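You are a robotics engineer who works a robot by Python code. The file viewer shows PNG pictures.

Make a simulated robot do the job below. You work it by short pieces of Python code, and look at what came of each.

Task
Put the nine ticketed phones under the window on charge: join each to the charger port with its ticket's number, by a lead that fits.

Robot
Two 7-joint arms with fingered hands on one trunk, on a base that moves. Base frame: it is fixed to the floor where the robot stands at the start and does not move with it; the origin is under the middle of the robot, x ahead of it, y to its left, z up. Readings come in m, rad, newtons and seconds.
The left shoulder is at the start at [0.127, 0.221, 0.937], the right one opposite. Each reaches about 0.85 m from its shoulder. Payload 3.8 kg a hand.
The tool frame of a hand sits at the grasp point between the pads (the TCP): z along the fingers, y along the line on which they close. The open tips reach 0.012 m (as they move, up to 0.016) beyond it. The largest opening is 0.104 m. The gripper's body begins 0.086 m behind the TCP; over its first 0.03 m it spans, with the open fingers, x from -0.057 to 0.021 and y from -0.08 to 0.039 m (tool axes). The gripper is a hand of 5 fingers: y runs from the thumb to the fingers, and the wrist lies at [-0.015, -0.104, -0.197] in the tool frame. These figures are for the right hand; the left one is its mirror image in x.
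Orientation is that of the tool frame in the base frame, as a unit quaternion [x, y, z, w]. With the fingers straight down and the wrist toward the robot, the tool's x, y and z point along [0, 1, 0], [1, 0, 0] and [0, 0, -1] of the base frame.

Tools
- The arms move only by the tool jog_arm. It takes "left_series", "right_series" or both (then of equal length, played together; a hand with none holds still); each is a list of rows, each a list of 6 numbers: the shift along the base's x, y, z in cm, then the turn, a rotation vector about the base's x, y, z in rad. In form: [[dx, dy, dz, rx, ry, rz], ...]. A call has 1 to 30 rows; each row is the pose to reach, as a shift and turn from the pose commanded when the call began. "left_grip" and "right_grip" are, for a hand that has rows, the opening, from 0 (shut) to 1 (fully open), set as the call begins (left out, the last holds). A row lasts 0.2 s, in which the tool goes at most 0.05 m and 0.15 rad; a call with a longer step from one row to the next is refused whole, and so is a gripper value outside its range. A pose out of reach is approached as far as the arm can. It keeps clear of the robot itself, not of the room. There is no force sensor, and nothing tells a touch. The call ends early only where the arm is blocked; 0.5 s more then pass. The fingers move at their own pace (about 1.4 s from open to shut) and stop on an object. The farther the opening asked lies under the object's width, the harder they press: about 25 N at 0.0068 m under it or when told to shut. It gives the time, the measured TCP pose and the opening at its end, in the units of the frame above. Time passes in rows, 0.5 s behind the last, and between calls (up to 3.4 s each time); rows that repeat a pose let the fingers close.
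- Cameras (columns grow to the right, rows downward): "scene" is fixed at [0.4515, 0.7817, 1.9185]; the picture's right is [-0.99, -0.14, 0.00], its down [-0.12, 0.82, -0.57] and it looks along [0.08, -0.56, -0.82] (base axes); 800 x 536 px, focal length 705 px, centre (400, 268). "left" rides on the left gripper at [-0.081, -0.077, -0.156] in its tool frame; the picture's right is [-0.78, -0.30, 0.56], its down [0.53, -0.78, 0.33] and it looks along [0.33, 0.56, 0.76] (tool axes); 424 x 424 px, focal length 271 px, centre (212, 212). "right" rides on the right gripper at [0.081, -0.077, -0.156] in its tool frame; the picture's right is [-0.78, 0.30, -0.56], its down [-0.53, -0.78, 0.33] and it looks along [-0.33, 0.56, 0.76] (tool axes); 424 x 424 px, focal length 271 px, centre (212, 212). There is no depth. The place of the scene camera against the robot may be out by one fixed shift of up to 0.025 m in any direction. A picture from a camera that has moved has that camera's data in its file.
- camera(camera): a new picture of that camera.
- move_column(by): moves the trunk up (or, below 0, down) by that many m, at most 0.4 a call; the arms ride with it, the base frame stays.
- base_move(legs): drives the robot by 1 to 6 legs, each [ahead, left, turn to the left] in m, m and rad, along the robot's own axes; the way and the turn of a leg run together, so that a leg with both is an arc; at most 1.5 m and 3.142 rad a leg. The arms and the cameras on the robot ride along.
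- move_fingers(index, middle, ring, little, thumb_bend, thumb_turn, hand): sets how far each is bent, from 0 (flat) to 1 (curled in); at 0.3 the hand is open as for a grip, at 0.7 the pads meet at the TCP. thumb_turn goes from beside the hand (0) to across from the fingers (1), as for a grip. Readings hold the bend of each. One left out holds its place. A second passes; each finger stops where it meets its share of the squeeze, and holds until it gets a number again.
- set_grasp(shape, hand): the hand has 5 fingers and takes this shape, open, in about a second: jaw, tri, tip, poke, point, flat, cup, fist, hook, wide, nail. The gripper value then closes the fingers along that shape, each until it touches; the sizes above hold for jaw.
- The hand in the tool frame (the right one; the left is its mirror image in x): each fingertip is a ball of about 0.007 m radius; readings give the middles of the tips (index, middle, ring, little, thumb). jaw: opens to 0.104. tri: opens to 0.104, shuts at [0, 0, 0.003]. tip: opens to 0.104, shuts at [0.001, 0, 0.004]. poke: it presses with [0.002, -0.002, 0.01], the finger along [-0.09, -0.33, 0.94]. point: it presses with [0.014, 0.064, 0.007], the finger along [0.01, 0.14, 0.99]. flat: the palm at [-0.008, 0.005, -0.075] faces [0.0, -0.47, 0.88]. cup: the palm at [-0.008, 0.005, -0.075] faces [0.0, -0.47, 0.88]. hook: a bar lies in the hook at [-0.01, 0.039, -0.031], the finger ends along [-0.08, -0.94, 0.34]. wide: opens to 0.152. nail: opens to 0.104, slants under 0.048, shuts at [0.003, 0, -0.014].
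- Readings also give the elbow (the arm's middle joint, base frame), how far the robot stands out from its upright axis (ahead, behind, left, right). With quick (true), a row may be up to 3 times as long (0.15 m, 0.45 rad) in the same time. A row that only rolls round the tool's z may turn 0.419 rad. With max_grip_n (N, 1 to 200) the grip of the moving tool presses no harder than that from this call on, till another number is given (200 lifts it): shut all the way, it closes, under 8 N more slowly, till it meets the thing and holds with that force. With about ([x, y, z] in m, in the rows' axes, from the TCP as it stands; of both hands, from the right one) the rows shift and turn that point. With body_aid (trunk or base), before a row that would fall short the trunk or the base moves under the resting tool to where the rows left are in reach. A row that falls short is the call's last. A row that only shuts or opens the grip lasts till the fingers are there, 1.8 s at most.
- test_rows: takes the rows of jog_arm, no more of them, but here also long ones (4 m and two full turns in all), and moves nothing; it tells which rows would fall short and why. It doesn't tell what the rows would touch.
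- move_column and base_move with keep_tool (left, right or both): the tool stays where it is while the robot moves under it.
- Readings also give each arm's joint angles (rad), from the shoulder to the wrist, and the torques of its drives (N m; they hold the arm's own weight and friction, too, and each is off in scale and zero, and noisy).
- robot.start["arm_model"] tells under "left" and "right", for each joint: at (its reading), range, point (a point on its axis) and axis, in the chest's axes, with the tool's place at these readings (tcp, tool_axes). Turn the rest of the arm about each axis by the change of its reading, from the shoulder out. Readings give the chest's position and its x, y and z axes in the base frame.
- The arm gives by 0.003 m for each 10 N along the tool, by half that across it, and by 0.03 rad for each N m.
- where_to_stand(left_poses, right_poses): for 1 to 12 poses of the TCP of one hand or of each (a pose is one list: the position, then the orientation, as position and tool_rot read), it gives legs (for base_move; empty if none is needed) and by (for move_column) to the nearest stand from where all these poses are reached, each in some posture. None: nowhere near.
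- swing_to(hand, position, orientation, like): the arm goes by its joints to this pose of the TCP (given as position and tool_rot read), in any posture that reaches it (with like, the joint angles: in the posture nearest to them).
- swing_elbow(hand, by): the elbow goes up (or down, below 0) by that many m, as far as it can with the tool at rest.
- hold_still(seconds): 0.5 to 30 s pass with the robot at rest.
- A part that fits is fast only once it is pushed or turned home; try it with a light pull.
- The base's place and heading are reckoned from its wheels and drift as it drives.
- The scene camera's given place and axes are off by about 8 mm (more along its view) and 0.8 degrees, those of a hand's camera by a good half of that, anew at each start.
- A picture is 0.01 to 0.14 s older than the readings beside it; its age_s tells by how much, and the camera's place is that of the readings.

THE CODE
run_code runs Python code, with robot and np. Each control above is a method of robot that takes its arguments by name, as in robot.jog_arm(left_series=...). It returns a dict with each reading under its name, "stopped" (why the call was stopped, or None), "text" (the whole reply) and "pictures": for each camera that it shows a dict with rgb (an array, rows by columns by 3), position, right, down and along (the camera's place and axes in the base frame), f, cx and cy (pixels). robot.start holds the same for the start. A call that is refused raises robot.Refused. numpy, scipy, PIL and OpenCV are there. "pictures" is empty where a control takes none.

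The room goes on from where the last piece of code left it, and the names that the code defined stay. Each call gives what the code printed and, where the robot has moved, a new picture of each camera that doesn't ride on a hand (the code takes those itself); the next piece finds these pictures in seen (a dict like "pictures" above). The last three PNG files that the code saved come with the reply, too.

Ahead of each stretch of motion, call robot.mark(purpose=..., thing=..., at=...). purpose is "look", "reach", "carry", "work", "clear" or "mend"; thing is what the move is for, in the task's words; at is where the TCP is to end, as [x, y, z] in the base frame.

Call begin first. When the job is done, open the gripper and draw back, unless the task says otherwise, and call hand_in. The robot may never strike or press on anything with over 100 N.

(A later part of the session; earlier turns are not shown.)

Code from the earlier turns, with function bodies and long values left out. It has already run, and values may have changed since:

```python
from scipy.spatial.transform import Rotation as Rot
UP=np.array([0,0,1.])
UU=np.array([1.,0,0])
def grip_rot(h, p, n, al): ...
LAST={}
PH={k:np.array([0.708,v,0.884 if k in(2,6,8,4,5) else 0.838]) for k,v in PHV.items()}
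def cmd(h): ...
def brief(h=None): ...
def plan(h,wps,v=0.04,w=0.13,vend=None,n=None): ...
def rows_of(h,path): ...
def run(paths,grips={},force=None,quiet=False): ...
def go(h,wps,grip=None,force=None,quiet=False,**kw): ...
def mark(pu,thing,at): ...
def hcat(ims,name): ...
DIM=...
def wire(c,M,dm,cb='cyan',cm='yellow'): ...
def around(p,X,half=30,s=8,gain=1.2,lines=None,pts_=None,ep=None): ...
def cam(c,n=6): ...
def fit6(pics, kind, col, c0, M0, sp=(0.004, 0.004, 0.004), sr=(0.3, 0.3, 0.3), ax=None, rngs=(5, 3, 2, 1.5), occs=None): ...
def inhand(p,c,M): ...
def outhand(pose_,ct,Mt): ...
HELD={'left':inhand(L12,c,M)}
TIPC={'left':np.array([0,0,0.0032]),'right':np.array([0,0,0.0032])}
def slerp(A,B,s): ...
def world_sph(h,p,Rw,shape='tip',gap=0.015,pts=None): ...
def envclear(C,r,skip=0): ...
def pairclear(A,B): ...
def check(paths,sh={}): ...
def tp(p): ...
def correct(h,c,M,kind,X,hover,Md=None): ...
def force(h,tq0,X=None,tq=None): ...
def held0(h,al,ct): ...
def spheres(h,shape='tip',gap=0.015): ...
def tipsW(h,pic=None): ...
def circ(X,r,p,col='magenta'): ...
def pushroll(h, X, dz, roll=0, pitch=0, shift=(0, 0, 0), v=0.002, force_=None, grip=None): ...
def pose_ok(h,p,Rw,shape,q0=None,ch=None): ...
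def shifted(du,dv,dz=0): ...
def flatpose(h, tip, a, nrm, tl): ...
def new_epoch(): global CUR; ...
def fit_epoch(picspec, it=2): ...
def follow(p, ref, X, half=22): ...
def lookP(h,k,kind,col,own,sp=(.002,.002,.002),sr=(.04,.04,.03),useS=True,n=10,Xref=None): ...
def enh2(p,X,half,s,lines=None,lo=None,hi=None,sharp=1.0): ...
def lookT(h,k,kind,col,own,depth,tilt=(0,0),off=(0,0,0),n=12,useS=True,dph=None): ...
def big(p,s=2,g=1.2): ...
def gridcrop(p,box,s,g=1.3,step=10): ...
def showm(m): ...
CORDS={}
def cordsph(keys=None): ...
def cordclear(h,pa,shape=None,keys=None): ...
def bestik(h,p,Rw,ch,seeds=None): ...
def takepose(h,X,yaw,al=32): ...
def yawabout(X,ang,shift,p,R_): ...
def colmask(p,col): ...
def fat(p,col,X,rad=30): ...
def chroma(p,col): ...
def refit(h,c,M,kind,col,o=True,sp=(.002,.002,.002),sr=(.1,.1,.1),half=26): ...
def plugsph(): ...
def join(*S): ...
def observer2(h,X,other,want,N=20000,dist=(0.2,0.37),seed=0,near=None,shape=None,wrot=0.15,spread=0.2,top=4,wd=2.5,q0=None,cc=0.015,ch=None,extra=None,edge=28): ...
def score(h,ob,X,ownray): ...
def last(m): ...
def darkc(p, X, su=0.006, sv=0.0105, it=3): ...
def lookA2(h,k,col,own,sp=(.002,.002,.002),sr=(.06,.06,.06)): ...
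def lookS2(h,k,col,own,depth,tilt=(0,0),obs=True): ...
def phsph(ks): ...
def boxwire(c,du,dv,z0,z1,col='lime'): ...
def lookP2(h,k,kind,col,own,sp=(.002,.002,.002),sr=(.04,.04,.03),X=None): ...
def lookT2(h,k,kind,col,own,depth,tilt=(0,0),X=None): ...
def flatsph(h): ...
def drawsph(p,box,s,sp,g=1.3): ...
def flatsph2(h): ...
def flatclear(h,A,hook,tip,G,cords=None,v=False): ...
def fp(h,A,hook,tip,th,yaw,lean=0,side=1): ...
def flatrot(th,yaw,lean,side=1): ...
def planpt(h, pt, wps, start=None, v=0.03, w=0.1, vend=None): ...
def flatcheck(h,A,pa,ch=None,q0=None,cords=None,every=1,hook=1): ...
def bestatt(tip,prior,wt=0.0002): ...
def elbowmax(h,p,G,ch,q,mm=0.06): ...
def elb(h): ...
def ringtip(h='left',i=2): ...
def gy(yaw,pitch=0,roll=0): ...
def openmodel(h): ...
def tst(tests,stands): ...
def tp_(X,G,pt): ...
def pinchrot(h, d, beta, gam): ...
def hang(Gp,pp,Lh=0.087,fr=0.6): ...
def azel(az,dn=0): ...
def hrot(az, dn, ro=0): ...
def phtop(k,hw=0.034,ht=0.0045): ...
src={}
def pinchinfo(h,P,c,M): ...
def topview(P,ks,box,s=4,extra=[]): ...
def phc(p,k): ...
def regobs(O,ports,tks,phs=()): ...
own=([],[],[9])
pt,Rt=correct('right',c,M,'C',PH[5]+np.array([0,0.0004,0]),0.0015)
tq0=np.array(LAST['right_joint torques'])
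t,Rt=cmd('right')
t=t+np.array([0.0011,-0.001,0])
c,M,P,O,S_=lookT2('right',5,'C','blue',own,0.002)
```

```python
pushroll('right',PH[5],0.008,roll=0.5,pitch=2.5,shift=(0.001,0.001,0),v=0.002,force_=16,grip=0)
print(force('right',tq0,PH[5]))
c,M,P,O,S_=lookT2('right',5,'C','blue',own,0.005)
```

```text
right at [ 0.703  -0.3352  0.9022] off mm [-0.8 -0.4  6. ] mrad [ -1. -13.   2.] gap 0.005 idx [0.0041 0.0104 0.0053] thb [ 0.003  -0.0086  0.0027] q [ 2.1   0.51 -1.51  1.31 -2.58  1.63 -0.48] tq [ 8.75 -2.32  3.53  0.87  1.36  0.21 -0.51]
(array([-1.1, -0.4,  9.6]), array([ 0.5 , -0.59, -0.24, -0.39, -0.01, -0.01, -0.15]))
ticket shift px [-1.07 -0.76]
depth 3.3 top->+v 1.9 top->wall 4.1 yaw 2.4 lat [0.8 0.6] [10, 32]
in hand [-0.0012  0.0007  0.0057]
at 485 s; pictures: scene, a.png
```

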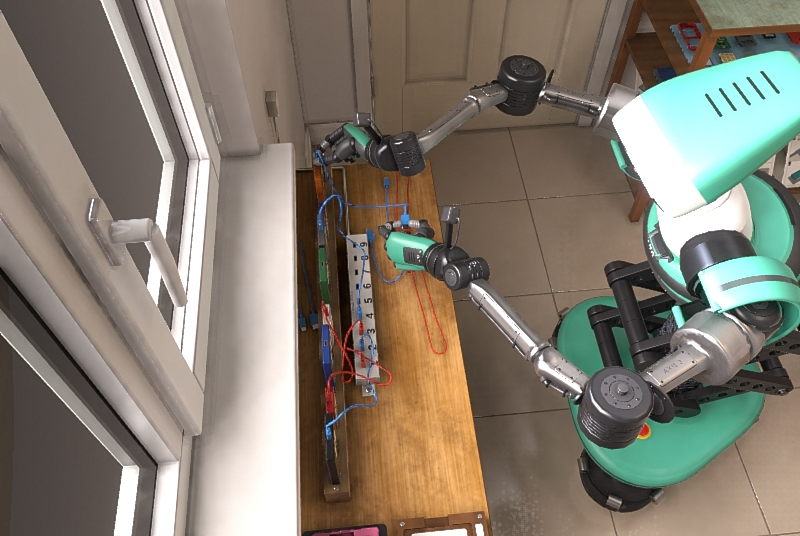

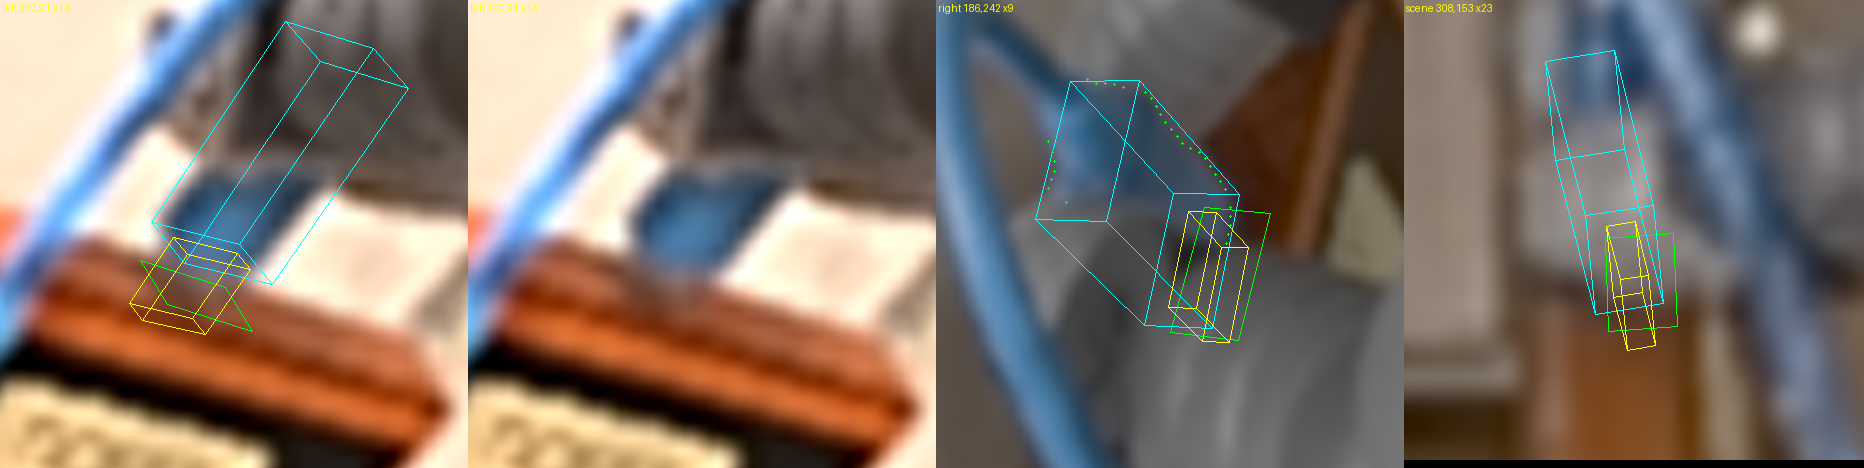

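```python
pushroll('right',PH[5],0.004,roll=-0.3,pitch=-1.0,shift=(-0.0003,0.0,0),v=0.0015)
print(force('right',tq0,PH[5]))
c,M,P,O,S_=lookT2('right',5,'C','blue',own,0.006)
```

```text
right at [ 0.7023 -0.3342  0.8996] off mm [-1.   0.7  7.4] mrad [ -4. -11.   1.] gap 0.005 idx [0.0038 0.0117 0.0052] thb [ 0.003  -0.0086  0.0027] q [ 2.1   0.52 -1.52  1.33 -2.59  1.62 -0.46] tq [ 7.54 -1.52  2.6   1.38  1.51  0.19 -0.46]
(array([-1.7, -0.1, 11.2]), array([ 0.36,  0.06, -0.6 ,  0.29, -0.15, -0.03, -0.06]))
ticket shift px [-1.16 -0.09]
depth 7.7 top->+v 0.9 top->wall 4.3 yaw 3.0 lat [1.1 0.3] [17, 31]
in hand [-0.0019  0.0016  0.0072]
at 486 s; pictures: scene, a.png
```

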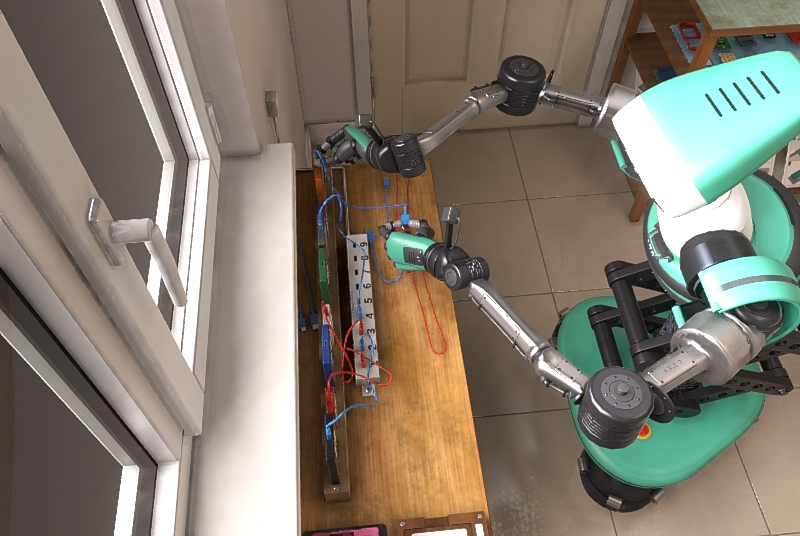

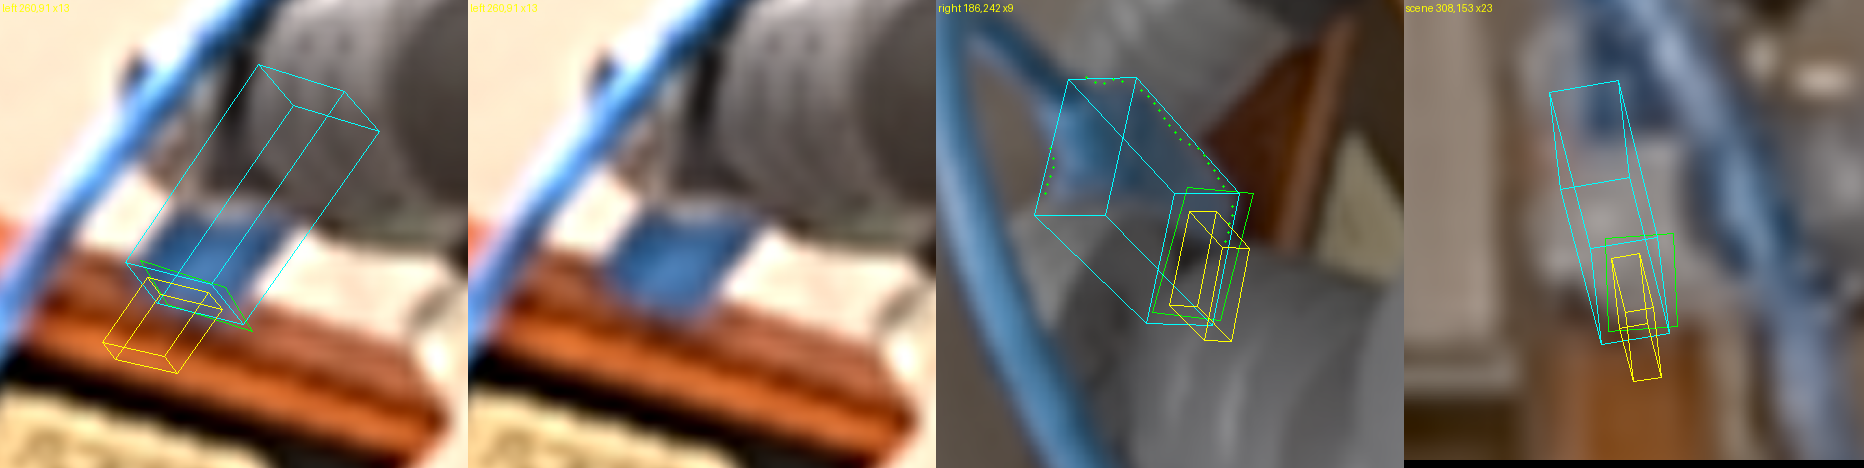

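```python
t,Rt=cmd('right')
go('right',[(t+UP*0.0145+np.array([-0.0008,-0.0005,0]),Rt)],v=0.004)
print(force('right',tq0,PH[5]))
c,M,P,O,S_=lookT2('right',5,'C','blue',own,0.007)
```

```text
right at [ 0.7024 -0.3359  0.9051] off mm [-0.1 -0.6 -1.6] mrad [-3.  4. -1.] gap 0.0046 idx [0.0027 0.0127 0.0046] thb [-0.0001 -0.0094  0.0019] q [ 2.11  0.52 -1.51  1.32 -2.57  1.63 -0.48] tq [18.12 -1.39  8.1   1.24 -1.29 -0.05  0.04]
(array([ 0.6,  0.2, -4.5]), array([ 0.31, -0.05, -0.17, -0.07,  0.02, -0.03, -0.05]))
ticket shift px [ 0.77 -0.95]
depth 4.2 top->+v 3.2 top->wall 0.8 yaw 0.7 lat [ 1.  -0.6] [14, 26]
in hand [-0.0046  0.0012  0.0078]
at 487 s; pictures: scene, a.png
```

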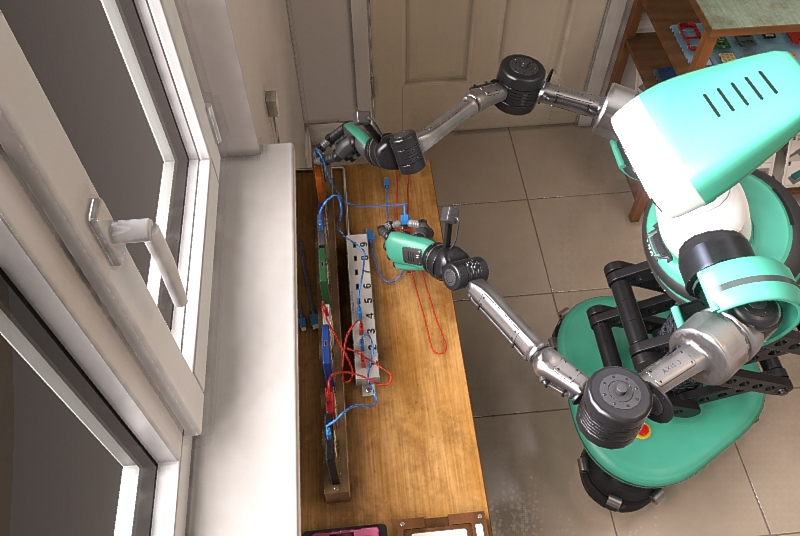

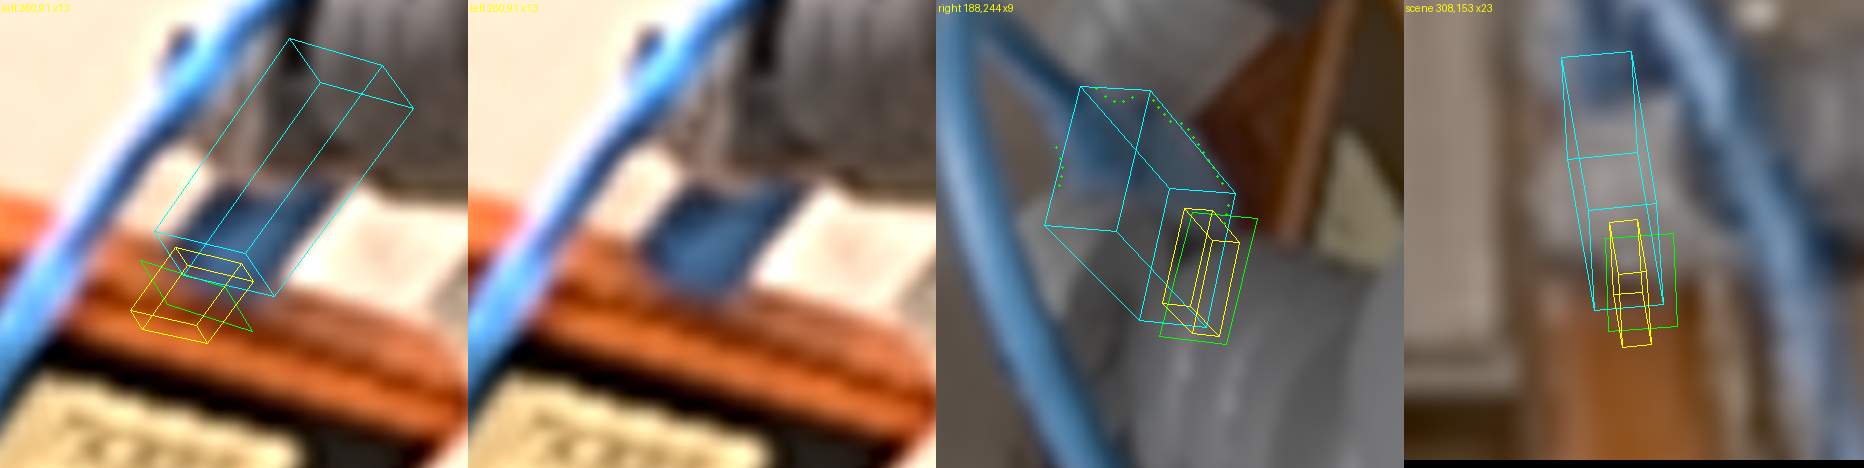

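```python
t,Rt=cmd('right');zr=Rt.apply([0,0,1]);t=t-UP*0.0065
mark('clear','phone plug in phone 5',t-zr*0.09)
go('right',[(t,Rt)],v=0.004,quiet=True)
paR=[(t,Rt)]*2+plan('right',[(t-zr*0.03+np.array([0,-0.002,0]),Rt),(t-zr*0.09+np.array([0,-0.02,-0.005]),Rt)],v=0.025)[1:]
check({'right':paR},{'right':('tip',0.018)})
run({'right':paR},{'right':0.18})
PL=cam('left',10);PR=cam('right',6);PS=cam('scene',10)
c,M=outhand(tp(PL),*held0('left',-15,(-0.0105,-0.001,-0.009)))
c,M,E,x=fit6([PL,PS],'A','blue',c,M,sp=(.003,.001,.003),sr=(.1,.4,.1));ct,Mt=inhand(PL,c,M);print(c,M[:,0],ct,Mt)
hcat([big(PL,2,1.4),around(PL,c,30,9,1.4,wire(c,M,DIM['A']),None,E[0]),around(PS,c,15,18,1.4,wire(c,M,DIM['A']))],'a.png')
```

```text
right n 6 err 0.0000 margin 0.31 |j6| 1.58 body ((0.019, 6, 'ph5'), 0) fingers ((0.0054, 0, 'ph5'), 0) q [ 2.39  0.72 -1.74  1.67 -2.34  1.7  -0.36]
between (0.0721, 2)
right at [ 0.6279 -0.3536  0.948 ] off mm [-0.9  1.5  1.3] mrad [-3. -1.  2.] gap 0.0195 idx [0.0001 0.0167 0.0044] thb [-0.0004 -0.0168  0.0029] q [ 2.26  0.73 -1.55  1.68 -2.45  1.78 -0.44] tq [13.96 -2.79  7.64 -0.42 -0.72  0.08 -0.07]
[ 0.5449 -0.2048  0.854 ] [-0.0277  0.7724 -0.6345] [-0.0076 -0.0014 -0.0034] [[ 0.9114 -0.0296 -0.4104]
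 [-0.0159 -0.9992  0.0368]
 [-0.4112 -0.027  -0.9112]]
at 491 s; pictures: scene, a.png
```

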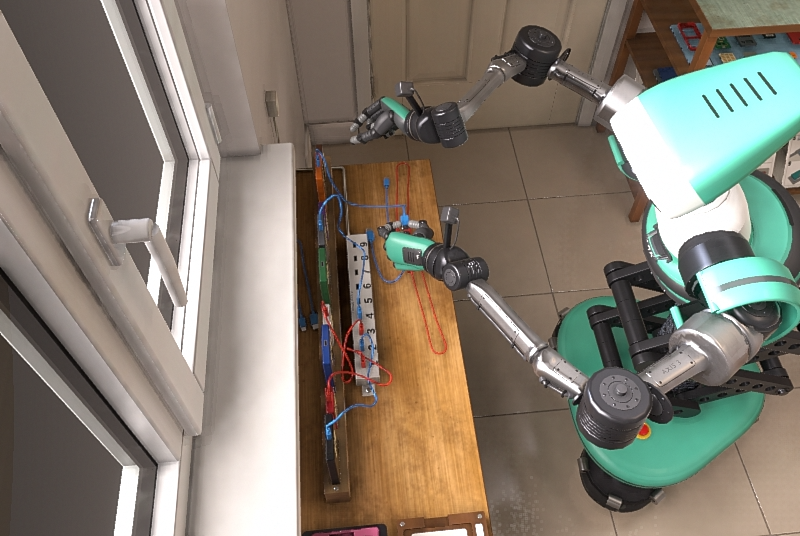

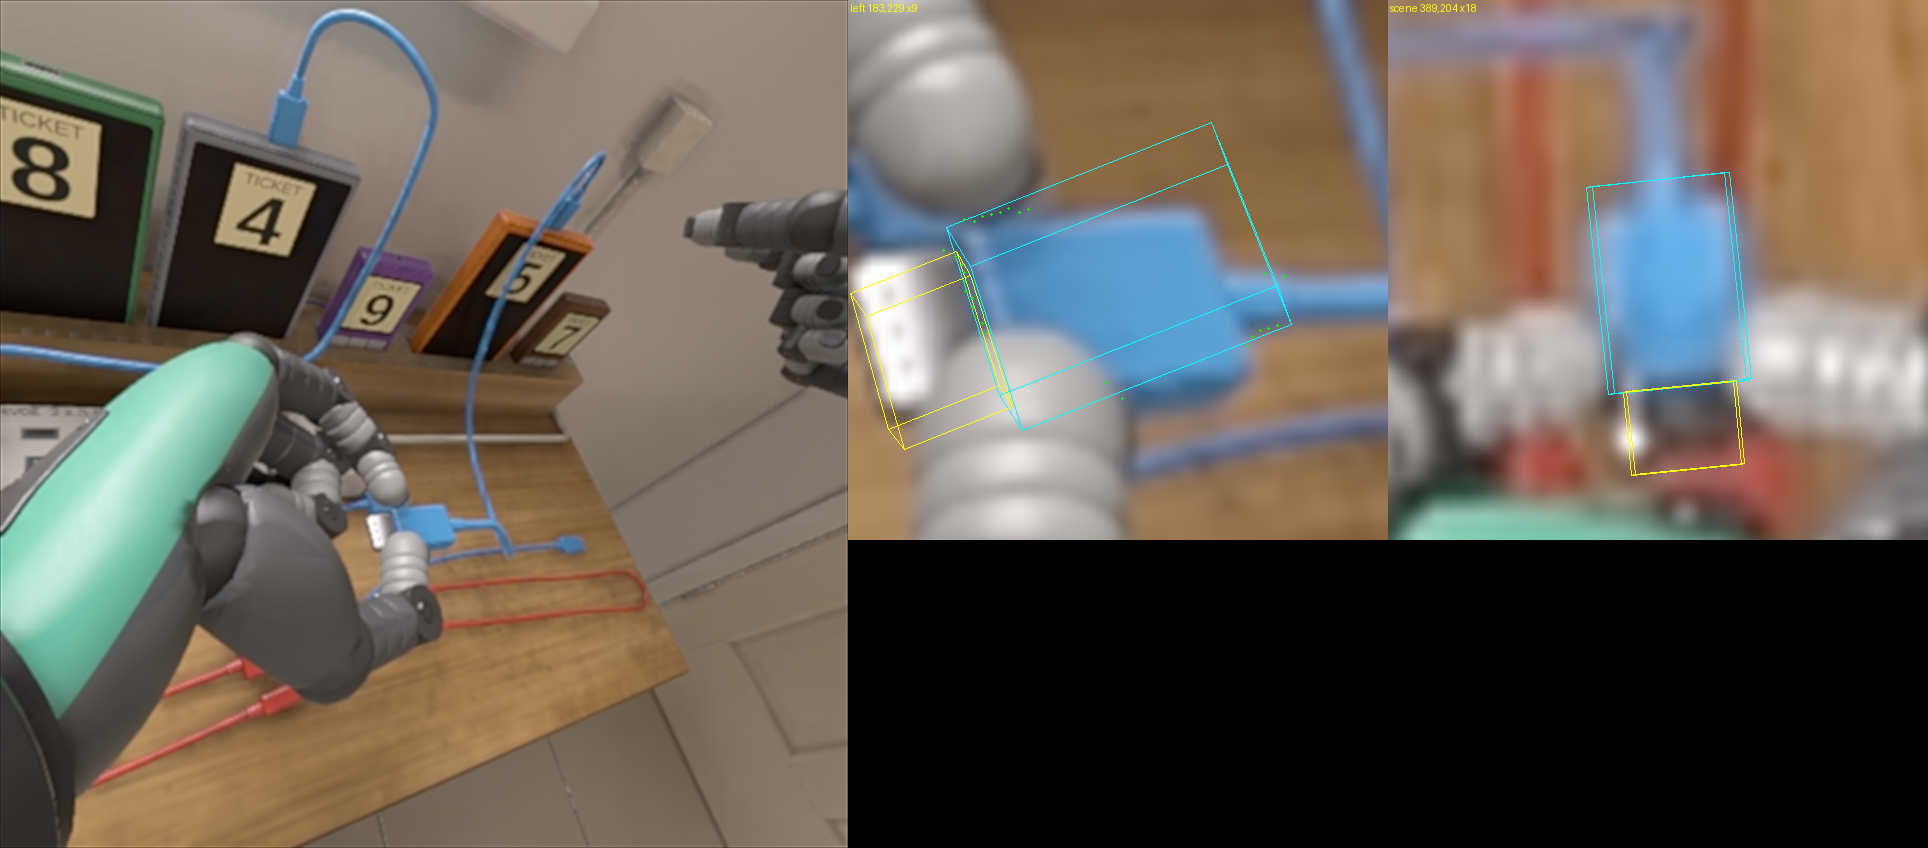

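```python
ims=[]
for th in(-40,-55,-70):
    a=np.radians(th);cg=np.array([-0.0037,-0.001,-0.0115])-0.0075*np.array([np.cos(a),0,np.sin(a)])
    c,M=outhand(tp(PL),*held0('left',th,cg))
    c,M,E,x=fit6([PL,PS],'A','blue',c,M,sp=(.003,.001,.003),sr=(.1,.3,.1),rngs=(6,4,3,2,1.5));ct,Mt=inhand(PL,c,M);print(th,c,M[:,0],ct,np.degrees(np.arctan2(Mt[2,0],Mt[0,0])),Mt[1])
    ims+=[around(PL,c,26,9,1.4,wire(c,M,DIM['A']),None,E[0])]
hcat(ims+[around(PS,c,13,18,1.4,wire(c,M,DIM['A']))],'a.png')
```

```text
-40 [ 0.5442 -0.2072  0.848 ] [-0.0367  0.9779  0.2057] [-0.0033 -0.0014  0.0014] -75.36613972948804 [-0.1121 -0.9886 -0.1006]
-55 [ 0.5442 -0.2071  0.848 ] [-0.0354  0.9777  0.2071] [-0.0033 -0.0014  0.0014] -75.45807954877465 [-0.1109 -0.9888 -0.0999]
-70 [ 0.5443 -0.2072  0.8479] [-0.0349  0.9774  0.2084] [-0.0033 -0.0014  0.0015] -75.53523163607912 [-0.1105 -0.989  -0.0987]
at 491 s; pictures: a.png
```

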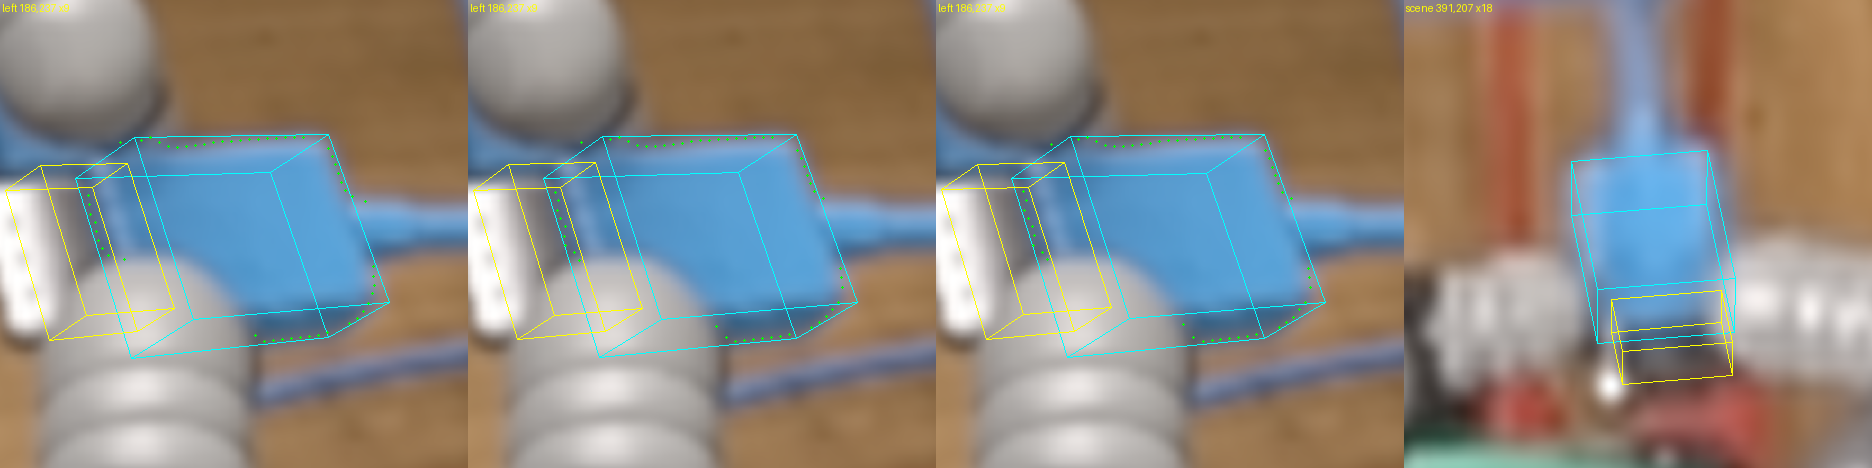

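```python
HELD['left']=(ct+np.array([0,0,-0.001]),Mt)
CORDS[5]=np.array([[0.706,-0.338,0.905],[0.705,-0.335,0.935],[0.69,-0.315,0.94],[0.675,-0.29,0.89],[0.66,-0.27,0.83]])
def hosearch(giver,taker,gshape,Xs,back=0.006,N=8000,wl=1.3,wr=0.6,sig=0.8,top=8,anchor=None,Rins=None,al=32,seed=1,keys=None,lim=600):
    pL,RL=cmd(giver);pR,RR=cmd(taker);Rins=grip_rot(taker,-UP,-UU,32) if Rins is None else Rins
    rng=np.random.default_rng(seed);C_=[];ct,Mt=HELD[giver];cs=cordsph(keys);AL=spheres(giver,*gshape);AR=spheres(taker,'tip',0.025)
    for i in range(N):
        Rl=Rot.from_rotvec(rng.normal(0,sig,3))*RL
        if Rl.apply([0,0,1])[2]>0.35: continue
        Mx=Rl.as_matrix()@Mt
        for sg in(1,-1):
            Rr_=grip_rot(taker,Mx[:,0],sg*Mx[:,2],al)
            if Rr_.apply([0,0,1])[2]>0.25: continue
            cost=(Rl*RL.inv()).magnitude()*wl+(Rr_*RR.inv()).magnitude()*wr+(Rins*Rr_.inv()).magnitude()*wr
            C_.append((cost,sg,Rl,Rr_,Mx))
    C_.sort(key=lambda t:t[0]);out=[]
    for cost,sg,Rl,Rr_,Mx in C_[:lim]:
        for X in Xs:
            X=np.array(X);pl=X-Rl.apply(ct);pr=X-back*Mx[:,0]-Rr_.apply(TIPC[taker])
            a=world_sph(giver,pl,Rl,AL);b=world_sph(taker,pr,Rr_,AR)
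            if min(envclear(*a)[0],envclear(*b)[0])<0.03 or pairclear((a[0][5:],a[1][5:]),b)<0.008 or pairclear(a,(b[0][5:],b[1][5:]))<0.008 or min(pairclear(a,cs),pairclear(b,cs))<0.012: continue
            ql,el,ml,sl=pose_ok(giver,pl,Rl,gshape)
            if el>1e-3 or ml<0.15 or ql[5]<0.25: continue
            qr,er,mr,sr_=pose_ok(taker,pr,Rr_,('tip',0.025))
            if er<1e-3 and mr>0.15 and qr[5]>0.25 and min(envclear(*sl)[0],envclear(*sr_)[0])>0.03 and pairclear((sl[0][5:],sl[1][5:]),(sr_[0][5:],sr_[1][5:]))>0.01:
                print('%.2f'%cost,sg,X,'p',np.round(Mx[:,0],2),'zG',np.round(Rl.apply([0,0,1]),2),'yG',np.round(Rl.apply([0,1,0]),2),'zT',np.round(Rr_.apply([0,0,1]),2),'yT',np.round(Rr_.apply([0,1,0]),2),'turns',np.round(np.degrees([(Rl*RL.inv()).magnitude(),(Rr_*RR.inv()).magnitude(),(Rins*Rr_.inv()).magnitude()])),np.round(ql,1),np.round(qr,1));out.append((X,Rl,Rr_,sg));break
        if len(out)>=top: break
    return out
ho=hosearch('left','right',('nail',0.012),[(0.55,-0.17,0.89),(0.56,-0.12,0.92),(0.54,-0.21,0.93),(0.58,-0.2,0.97)],lim=2500)
```

```text
2.70 1 [ 0.55 -0.17  0.89] p [-0.24  0.95 -0.19] zG [ 0.25 -0.96 -0.09] yG [0.88 0.19 0.45] zT [ 0.34  0.48 -0.81] yT [-0.8  -0.3  -0.51] turns [39. 85. 89.] [ 0.9  0.3 -0.6  1.9 -2.5  0.3 -2. ] [ 2.3  0.4 -1.6  1.  -1.1  1.9  0.2]
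2.72 1 [ 0.55 -0.17  0.89] p [-0.17  0.98 -0.12] zG [ 0.18 -0.97 -0.16] yG [0.9  0.09 0.43] zT [ 0.35  0.51 -0.79] yT [-0.84 -0.21 -0.5 ] turns [35. 90. 95.] [ 1.1  0.5 -0.7  1.8 -2.5  0.3 -1.9] [ 2.3  0.4 -1.5  1.  -1.   1.8  0.3]
2.73 1 [ 0.55 -0.17  0.89] p [-0.36  0.9  -0.24] zG [ 0.4  -0.92 -0.03] yG [0.8  0.33 0.5 ] zT [ 0.33  0.5  -0.8 ] yT [-0.71 -0.43 -0.56] turns [47. 77. 82.] [ 0.8  0.  -0.4  1.9 -2.7  0.3 -2.3] [ 2.4  0.4 -1.6  1.  -1.1  1.8  0.1]
2.73 1 [ 0.55 -0.17  0.89] p [-0.29  0.93 -0.22] zG [ 0.33 -0.94 -0.05] yG [0.82 0.26 0.51] zT [ 0.36  0.5  -0.79] yT [-0.74 -0.37 -0.57] turns [44. 80. 84.] [ 0.8  0.2 -0.5  1.9 -2.6  0.3 -2.2] [ 2.3  0.4 -1.6  1.1 -1.1  1.8  0.1]
2.77 1 [ 0.54 -0.21  0.93] p [-0.18  0.95 -0.25] zG [ 0.23 -0.97 -0.02] yG [0.81 0.18 0.56] zT [ 0.46  0.44 -0.77] yT [-0.73 -0.3  -0.61] turns [46. 80. 84.] [ 1.   0.2 -0.6  1.8 -2.5  0.3 -2.2] [ 2.4  0.5 -1.6  1.2 -1.1  1.8  0.2]
2.82 1 [ 0.56 -0.12  0.92] p [0.03 1.   0.09] zG [-0.07 -0.93 -0.36] yG [ 0.95 -0.17  0.26] zT [ 0.33  0.59 -0.74] yT [-0.93  0.07 -0.37] turns [ 22. 109. 113.] [ 1.7  0.8 -1.1  1.7 -1.3  0.4 -2.5] [ 2.2  0.2 -1.3  0.8 -1.   1.9  0.5]
2.83 1 [ 0.54 -0.21  0.93] p [-0.06  1.    0.07] zG [ 0.06 -0.94 -0.34] yG [ 0.92 -0.08  0.38] zT [ 0.38  0.61 -0.7 ] yT [-0.87 -0.02 -0.48] turns [ 28. 102. 107.] [ 1.7  0.6 -1.2  1.8 -2.3  0.3 -1.6] [ 2.3  0.6 -1.4  1.1 -0.9  1.8  0.3]
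2.84 1 [ 0.55 -0.17  0.89] p [-0.1   0.98  0.16] zG [ 0.09 -0.9  -0.42] yG [ 0.94 -0.07  0.34] zT [ 0.32  0.68 -0.66] yT [-0.89 -0.02 -0.45] turns [ 25. 106. 110.] [ 1.7  0.7 -1.3  1.8 -2.3  0.3 -1.6] [ 2.2  0.5 -1.4  1.  -0.9  1.8  0.3]
at 491 s; pictures: none, as the robot has not moved
```

```python
X,Rl,Rr_,sg=ho[7];pl=X-Rl.apply(HELD['left'][0]);Mx=Rl.as_matrix()@HELD['left'][1]
pr=X-0.006*Mx[:,0]-Rr_.apply(TIPC['right']);zr=Rr_.apply([0,0,1]);t,Rt=cmd('right')
paR=plan('right',[((0.57,-0.30,0.975),slerp(Rt,Rr_,0.55)),(pr-zr*0.055,Rr_)],vend=0.015)
paL=plan('left',[(pl,Rl)],v=0.015,w=0.07)
check({'left':paL,'right':paR+[(pr-zr*0.02,Rr_),(pr,Rr_)]},{'right':('tip',0.03)});cordclear('right',paR,('tip',0.03))
print(robot.test_rows(left_series=rows_of('left',paL+[paL[-1]]*(len(paR)+2-len(paL))),right_series=rows_of('right',paR+[(pr-zr*0.02,Rr_),(pr,Rr_)]))['text'][:200])
```

```text
left n 18 err 0.0000 margin 0.53 |j6| 0.32 body ((0.0879, 8, 'charger'), 0) fingers ((0.1032, 2, 'ph4'), 0) q [ 1.62  0.7  -1.15  1.82 -2.24  0.4  -1.72]
right n 18 err 0.0000 margin 0.04 |j6| 1.71 body ((0.1118, 6, 'ph5'), 0) fingers ((0.088, 0, 'ph5'), 0) q [ 2.28  0.49 -1.61  1.01 -0.76  1.71  0.22]
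between (0.006, 17)
cords right (0.0539, 0, 3, [0.686, -0.309, 0.937])
every row is in reach
left fingertips at the last pose, as now bent (base frame): [[0.585, -0.024, 0.9], [0.562, 0.019, 0.904], [0.562, 0.032, 0.893], [0.562, 0.043, 0.885], [0.561, -0.027, 0.89]]
rig
at 491 s; pictures: scene
```

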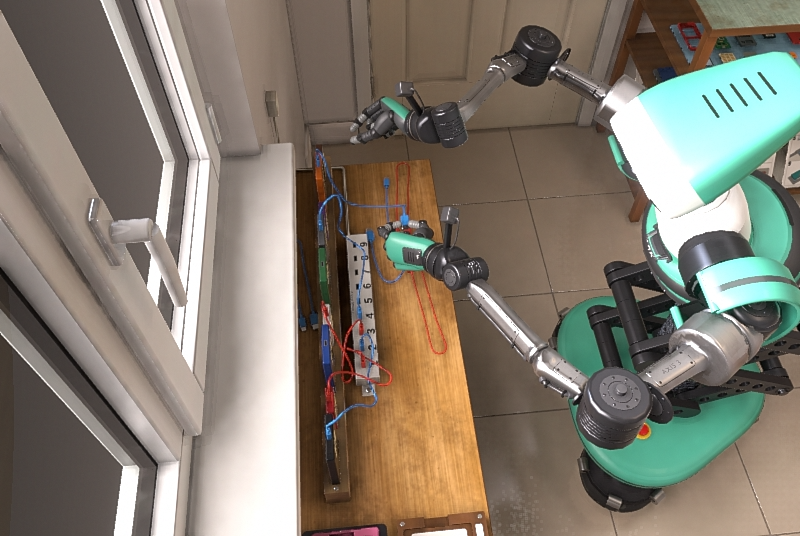

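```python
mark('reach','charger plug of lead 5',pr)
run({'left':paL,'right':paR},{'right':0.3})
PL=cam('left',10);PR=cam('right',10);PS=cam('scene',8)
c,M=outhand(tp(PL),*HELD['left'])
c,M,E,x=fit6([PL,PR],'A','blue',c,M,sp=(.003,.002,.003),sr=(.1,.3,.1),rngs=(6,4,3,2,1.5));ct,Mt=inhand(PL,c,M);print(c,M[:,0],M[:,2],ct,np.degrees(np.arctan2(Mt[2,0],Mt[0,0])),Mt[1])
il,tl=tipsW('left',PL);print('L tips on plug',np.round(1e3*M.T@(il-c),1),np.round(1e3*M.T@(tl-c),1))
hcat([around(PL,c,36,7,1.4,wire(c,M,DIM['A']),None,E[0]),around(PR,c,36,7,1.4,wire(c,M,DIM['A'])+circ(il,.007,PR)+circ(tl,.007,PR),None,E[1]),big(PR,1,1.4)],'a.png')
```

```text
left at [ 0.5538 -0.1689  0.8855] off mm [ 1.4 -0.6 -2.4] mrad [1. 5. 1.] gap 0.0093 idx [-0.0028  0.0109 -0.0132] thb [-0.0021 -0.0152 -0.0141] q [ 1.91  0.76 -1.49  1.83 -2.49  0.26 -1.26] tq [14.74  0.41 10.15 -0.35 -0.42 -0.73 -0.03]
right at [ 0.5309 -0.2174  0.9297] off mm [-1.2 -1.9  2.2] mrad [-2.  2. -3.] gap 0.0301 idx [-0.0008  0.0219  0.0048] thb [ 0.0001 -0.0229  0.0031] q [ 2.31  0.59 -1.53  1.08 -0.78  1.81  0.26] tq [14.72 -2.12  6.92  0.06  0.78 -0.01  0.08]
[ 0.5516 -0.1703  0.8869] [0.0054 0.9998 0.0206] [-0.5363 -0.0145  0.8439] [-0.0017 -0.0009  0.0009] -65.84433824815318 [-0.0575 -0.9742 -0.2184]
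L tips on plug [ 11.7 -13.7   3.9] [14.3 11.7  9.3]
at 494 s; pictures: scene, a.png
```

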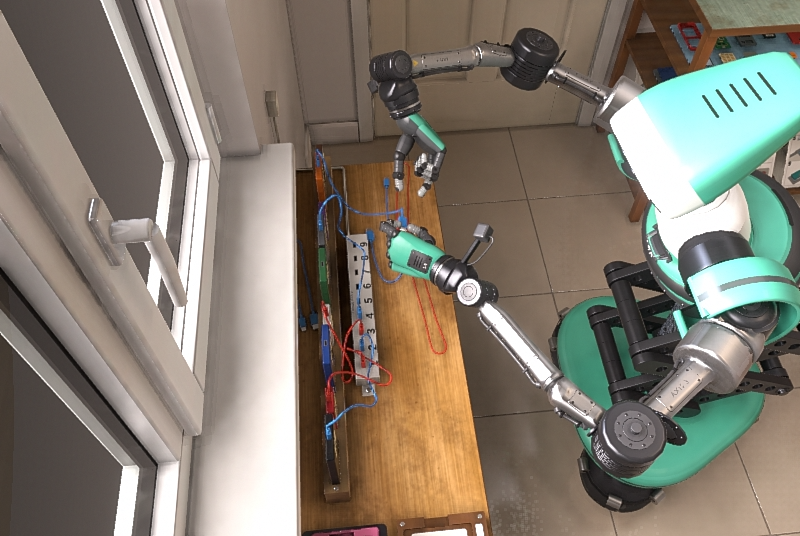

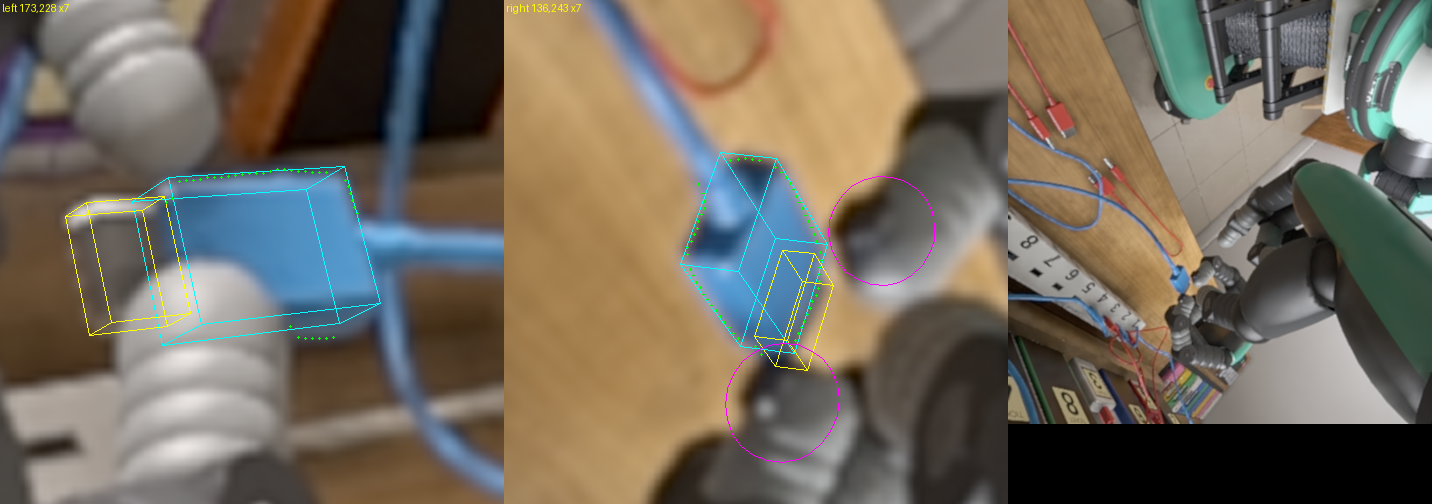

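```python
import inspect
import linecache
def resrc():
    for k,v in list(linecache.cache.items()):
        if k.startswith('code'):
            try: src[int(k[4:])]=''.join(v[2])
            except Exception: pass
resrc();ks=sorted(src);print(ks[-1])
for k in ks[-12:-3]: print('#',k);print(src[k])
```

```text
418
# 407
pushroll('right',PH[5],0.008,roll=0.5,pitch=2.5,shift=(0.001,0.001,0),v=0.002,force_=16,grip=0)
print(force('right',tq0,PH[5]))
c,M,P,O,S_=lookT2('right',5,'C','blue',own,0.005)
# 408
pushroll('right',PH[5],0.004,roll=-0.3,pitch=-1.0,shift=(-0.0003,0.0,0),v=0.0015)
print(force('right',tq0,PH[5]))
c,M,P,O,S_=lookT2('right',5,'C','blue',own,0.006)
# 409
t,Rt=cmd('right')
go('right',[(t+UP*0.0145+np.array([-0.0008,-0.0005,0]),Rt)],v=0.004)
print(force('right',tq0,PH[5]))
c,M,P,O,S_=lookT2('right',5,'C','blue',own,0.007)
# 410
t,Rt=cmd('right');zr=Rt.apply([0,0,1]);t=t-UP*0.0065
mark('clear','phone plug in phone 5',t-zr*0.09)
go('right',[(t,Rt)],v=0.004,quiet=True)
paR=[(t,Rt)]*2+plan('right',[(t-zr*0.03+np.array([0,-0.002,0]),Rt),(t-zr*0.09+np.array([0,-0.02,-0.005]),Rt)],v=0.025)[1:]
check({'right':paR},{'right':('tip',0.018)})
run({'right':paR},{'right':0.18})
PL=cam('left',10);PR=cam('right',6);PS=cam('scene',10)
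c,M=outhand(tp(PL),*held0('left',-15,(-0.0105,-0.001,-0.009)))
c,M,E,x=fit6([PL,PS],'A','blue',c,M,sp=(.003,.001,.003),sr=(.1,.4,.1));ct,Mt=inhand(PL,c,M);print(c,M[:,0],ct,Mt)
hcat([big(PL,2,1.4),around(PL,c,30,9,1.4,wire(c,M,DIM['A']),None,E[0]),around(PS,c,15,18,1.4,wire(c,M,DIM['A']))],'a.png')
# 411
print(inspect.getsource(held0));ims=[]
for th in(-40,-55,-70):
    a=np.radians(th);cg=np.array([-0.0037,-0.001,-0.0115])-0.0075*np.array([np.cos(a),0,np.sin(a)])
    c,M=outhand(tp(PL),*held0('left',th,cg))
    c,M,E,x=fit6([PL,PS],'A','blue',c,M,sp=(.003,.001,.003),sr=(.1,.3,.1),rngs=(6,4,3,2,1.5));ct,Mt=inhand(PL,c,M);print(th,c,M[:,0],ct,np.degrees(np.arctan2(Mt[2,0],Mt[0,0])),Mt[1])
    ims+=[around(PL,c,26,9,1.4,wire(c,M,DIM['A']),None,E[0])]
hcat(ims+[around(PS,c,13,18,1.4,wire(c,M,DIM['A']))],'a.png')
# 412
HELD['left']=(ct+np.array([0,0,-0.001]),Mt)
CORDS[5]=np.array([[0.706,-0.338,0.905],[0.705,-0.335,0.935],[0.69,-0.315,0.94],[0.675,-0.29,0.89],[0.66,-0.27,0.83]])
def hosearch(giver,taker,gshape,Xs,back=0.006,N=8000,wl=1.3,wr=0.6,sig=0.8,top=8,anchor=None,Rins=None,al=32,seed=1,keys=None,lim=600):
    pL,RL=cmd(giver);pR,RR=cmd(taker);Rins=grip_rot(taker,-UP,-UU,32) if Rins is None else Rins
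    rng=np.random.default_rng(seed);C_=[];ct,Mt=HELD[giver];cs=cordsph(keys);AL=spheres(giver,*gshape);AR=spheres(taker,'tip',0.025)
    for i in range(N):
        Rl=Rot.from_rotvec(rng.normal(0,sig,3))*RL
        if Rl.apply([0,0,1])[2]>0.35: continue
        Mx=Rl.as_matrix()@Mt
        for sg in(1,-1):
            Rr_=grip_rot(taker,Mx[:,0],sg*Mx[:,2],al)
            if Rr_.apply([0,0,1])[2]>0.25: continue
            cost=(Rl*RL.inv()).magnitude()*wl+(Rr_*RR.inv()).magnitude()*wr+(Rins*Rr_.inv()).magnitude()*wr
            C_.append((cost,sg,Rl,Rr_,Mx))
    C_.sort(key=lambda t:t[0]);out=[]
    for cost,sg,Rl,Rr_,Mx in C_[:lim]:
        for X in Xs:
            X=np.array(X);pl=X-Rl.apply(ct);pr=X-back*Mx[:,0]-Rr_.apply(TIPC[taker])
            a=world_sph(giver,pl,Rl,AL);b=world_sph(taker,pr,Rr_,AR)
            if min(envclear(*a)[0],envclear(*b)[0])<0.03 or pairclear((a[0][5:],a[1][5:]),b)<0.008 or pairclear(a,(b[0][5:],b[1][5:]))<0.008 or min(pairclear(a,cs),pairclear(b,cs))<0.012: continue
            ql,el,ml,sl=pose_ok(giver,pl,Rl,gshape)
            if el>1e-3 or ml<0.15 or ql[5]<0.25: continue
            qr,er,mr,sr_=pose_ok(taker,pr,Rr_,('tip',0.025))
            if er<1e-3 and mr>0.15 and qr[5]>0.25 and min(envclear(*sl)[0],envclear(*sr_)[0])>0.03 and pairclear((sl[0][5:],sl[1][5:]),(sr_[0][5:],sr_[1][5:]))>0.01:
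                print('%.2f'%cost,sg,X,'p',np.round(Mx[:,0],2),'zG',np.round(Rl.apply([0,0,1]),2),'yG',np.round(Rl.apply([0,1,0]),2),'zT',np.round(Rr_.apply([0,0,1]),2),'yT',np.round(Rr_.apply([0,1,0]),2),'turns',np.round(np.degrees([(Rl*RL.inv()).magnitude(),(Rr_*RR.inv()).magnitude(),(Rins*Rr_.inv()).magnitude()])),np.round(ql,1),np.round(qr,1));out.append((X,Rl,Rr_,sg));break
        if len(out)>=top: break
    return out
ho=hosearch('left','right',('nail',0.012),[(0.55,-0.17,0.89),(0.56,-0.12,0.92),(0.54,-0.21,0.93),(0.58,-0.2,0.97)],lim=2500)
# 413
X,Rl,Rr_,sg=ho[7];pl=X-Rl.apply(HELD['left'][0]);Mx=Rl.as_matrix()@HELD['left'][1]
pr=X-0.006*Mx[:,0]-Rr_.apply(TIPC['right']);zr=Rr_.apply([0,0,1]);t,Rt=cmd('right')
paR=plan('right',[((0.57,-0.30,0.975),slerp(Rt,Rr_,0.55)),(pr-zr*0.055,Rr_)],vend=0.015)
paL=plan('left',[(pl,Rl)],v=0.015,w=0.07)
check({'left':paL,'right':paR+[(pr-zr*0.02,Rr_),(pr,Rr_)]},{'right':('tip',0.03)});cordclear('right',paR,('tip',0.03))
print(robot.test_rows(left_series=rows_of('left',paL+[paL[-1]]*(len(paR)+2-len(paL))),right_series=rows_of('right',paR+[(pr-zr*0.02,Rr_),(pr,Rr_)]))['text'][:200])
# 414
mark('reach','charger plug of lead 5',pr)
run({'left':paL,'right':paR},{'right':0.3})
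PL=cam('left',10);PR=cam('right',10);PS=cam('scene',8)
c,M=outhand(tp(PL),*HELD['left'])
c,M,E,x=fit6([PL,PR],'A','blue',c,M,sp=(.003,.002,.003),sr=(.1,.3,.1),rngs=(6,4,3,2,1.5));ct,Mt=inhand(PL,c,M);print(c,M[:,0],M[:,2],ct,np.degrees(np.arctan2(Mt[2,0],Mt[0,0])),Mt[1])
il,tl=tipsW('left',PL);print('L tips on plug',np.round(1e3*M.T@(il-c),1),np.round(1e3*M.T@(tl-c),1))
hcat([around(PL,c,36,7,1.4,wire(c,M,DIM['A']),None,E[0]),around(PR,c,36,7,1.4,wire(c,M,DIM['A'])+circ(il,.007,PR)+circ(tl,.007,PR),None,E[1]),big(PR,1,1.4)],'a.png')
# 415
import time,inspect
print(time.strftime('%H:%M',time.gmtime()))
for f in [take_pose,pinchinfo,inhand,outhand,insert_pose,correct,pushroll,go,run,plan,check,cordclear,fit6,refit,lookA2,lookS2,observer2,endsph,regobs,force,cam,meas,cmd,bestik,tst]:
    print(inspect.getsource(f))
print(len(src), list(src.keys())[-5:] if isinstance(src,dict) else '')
at 494 s; pictures: none, as the robot has not moved
```

```python
PL=cam('left',10);PR=cam('right',10);PS=cam('scene',10)
hcat([big(PL,2,1.4),big(PR,2,1.4)],'b.png')
hcat([gridcrop(PS,(270,130,470,340),5)],'c.png')
c,M,E,x=fit6([PR,PL],'A','blue',c,M,sp=(.002,)*3,sr=(.1,.1,.1),rngs=(3,2,1.5))
print(c,M)
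hcat([enh2(PR,c,22,13,wire(c,M,DIM['A']),sharp=0.5),enh2(PR,c,22,13,sharp=0.5),enh2(PL,c,36,8,wire(c,M,DIM['A']),sharp=0.5)],'a.png')
brief()
```

```text
[ 0.5516 -0.1703  0.8868] [[ 0.0094 -0.8402 -0.5421]
 [ 0.9997  0.0196 -0.0129]
 [ 0.0215 -0.5419  0.8402]]
left at [ 0.5538 -0.1689  0.8855] off mm [ 1.4 -0.6 -2.4] mrad [1. 5. 1.] gap 0.0093 idx [-0.0028  0.0109 -0.0132] thb [-0.0021 -0.0152 -0.0141] q [ 1.91  0.76 -1.49  1.83 -2.49  0.26 -1.26] tq [14.74  0.41 10.15 -0.35 -0.42 -0.73 -0.03]
right at [ 0.5309 -0.2174  0.9297] off mm [-1.2 -1.9  2.2] mrad [-2.  2. -3.] gap 0.0301 idx [-0.0008  0.0219  0.0048] thb [ 0.0001 -0.0229  0.0031] q [ 2.31  0.59 -1.53  1.08 -0.78  1.81  0.26] tq [14.72 -2.12  6.92  0.06  0.78 -0.01  0.08]
at 494 s; pictures: b.png, c.png, a.png
```

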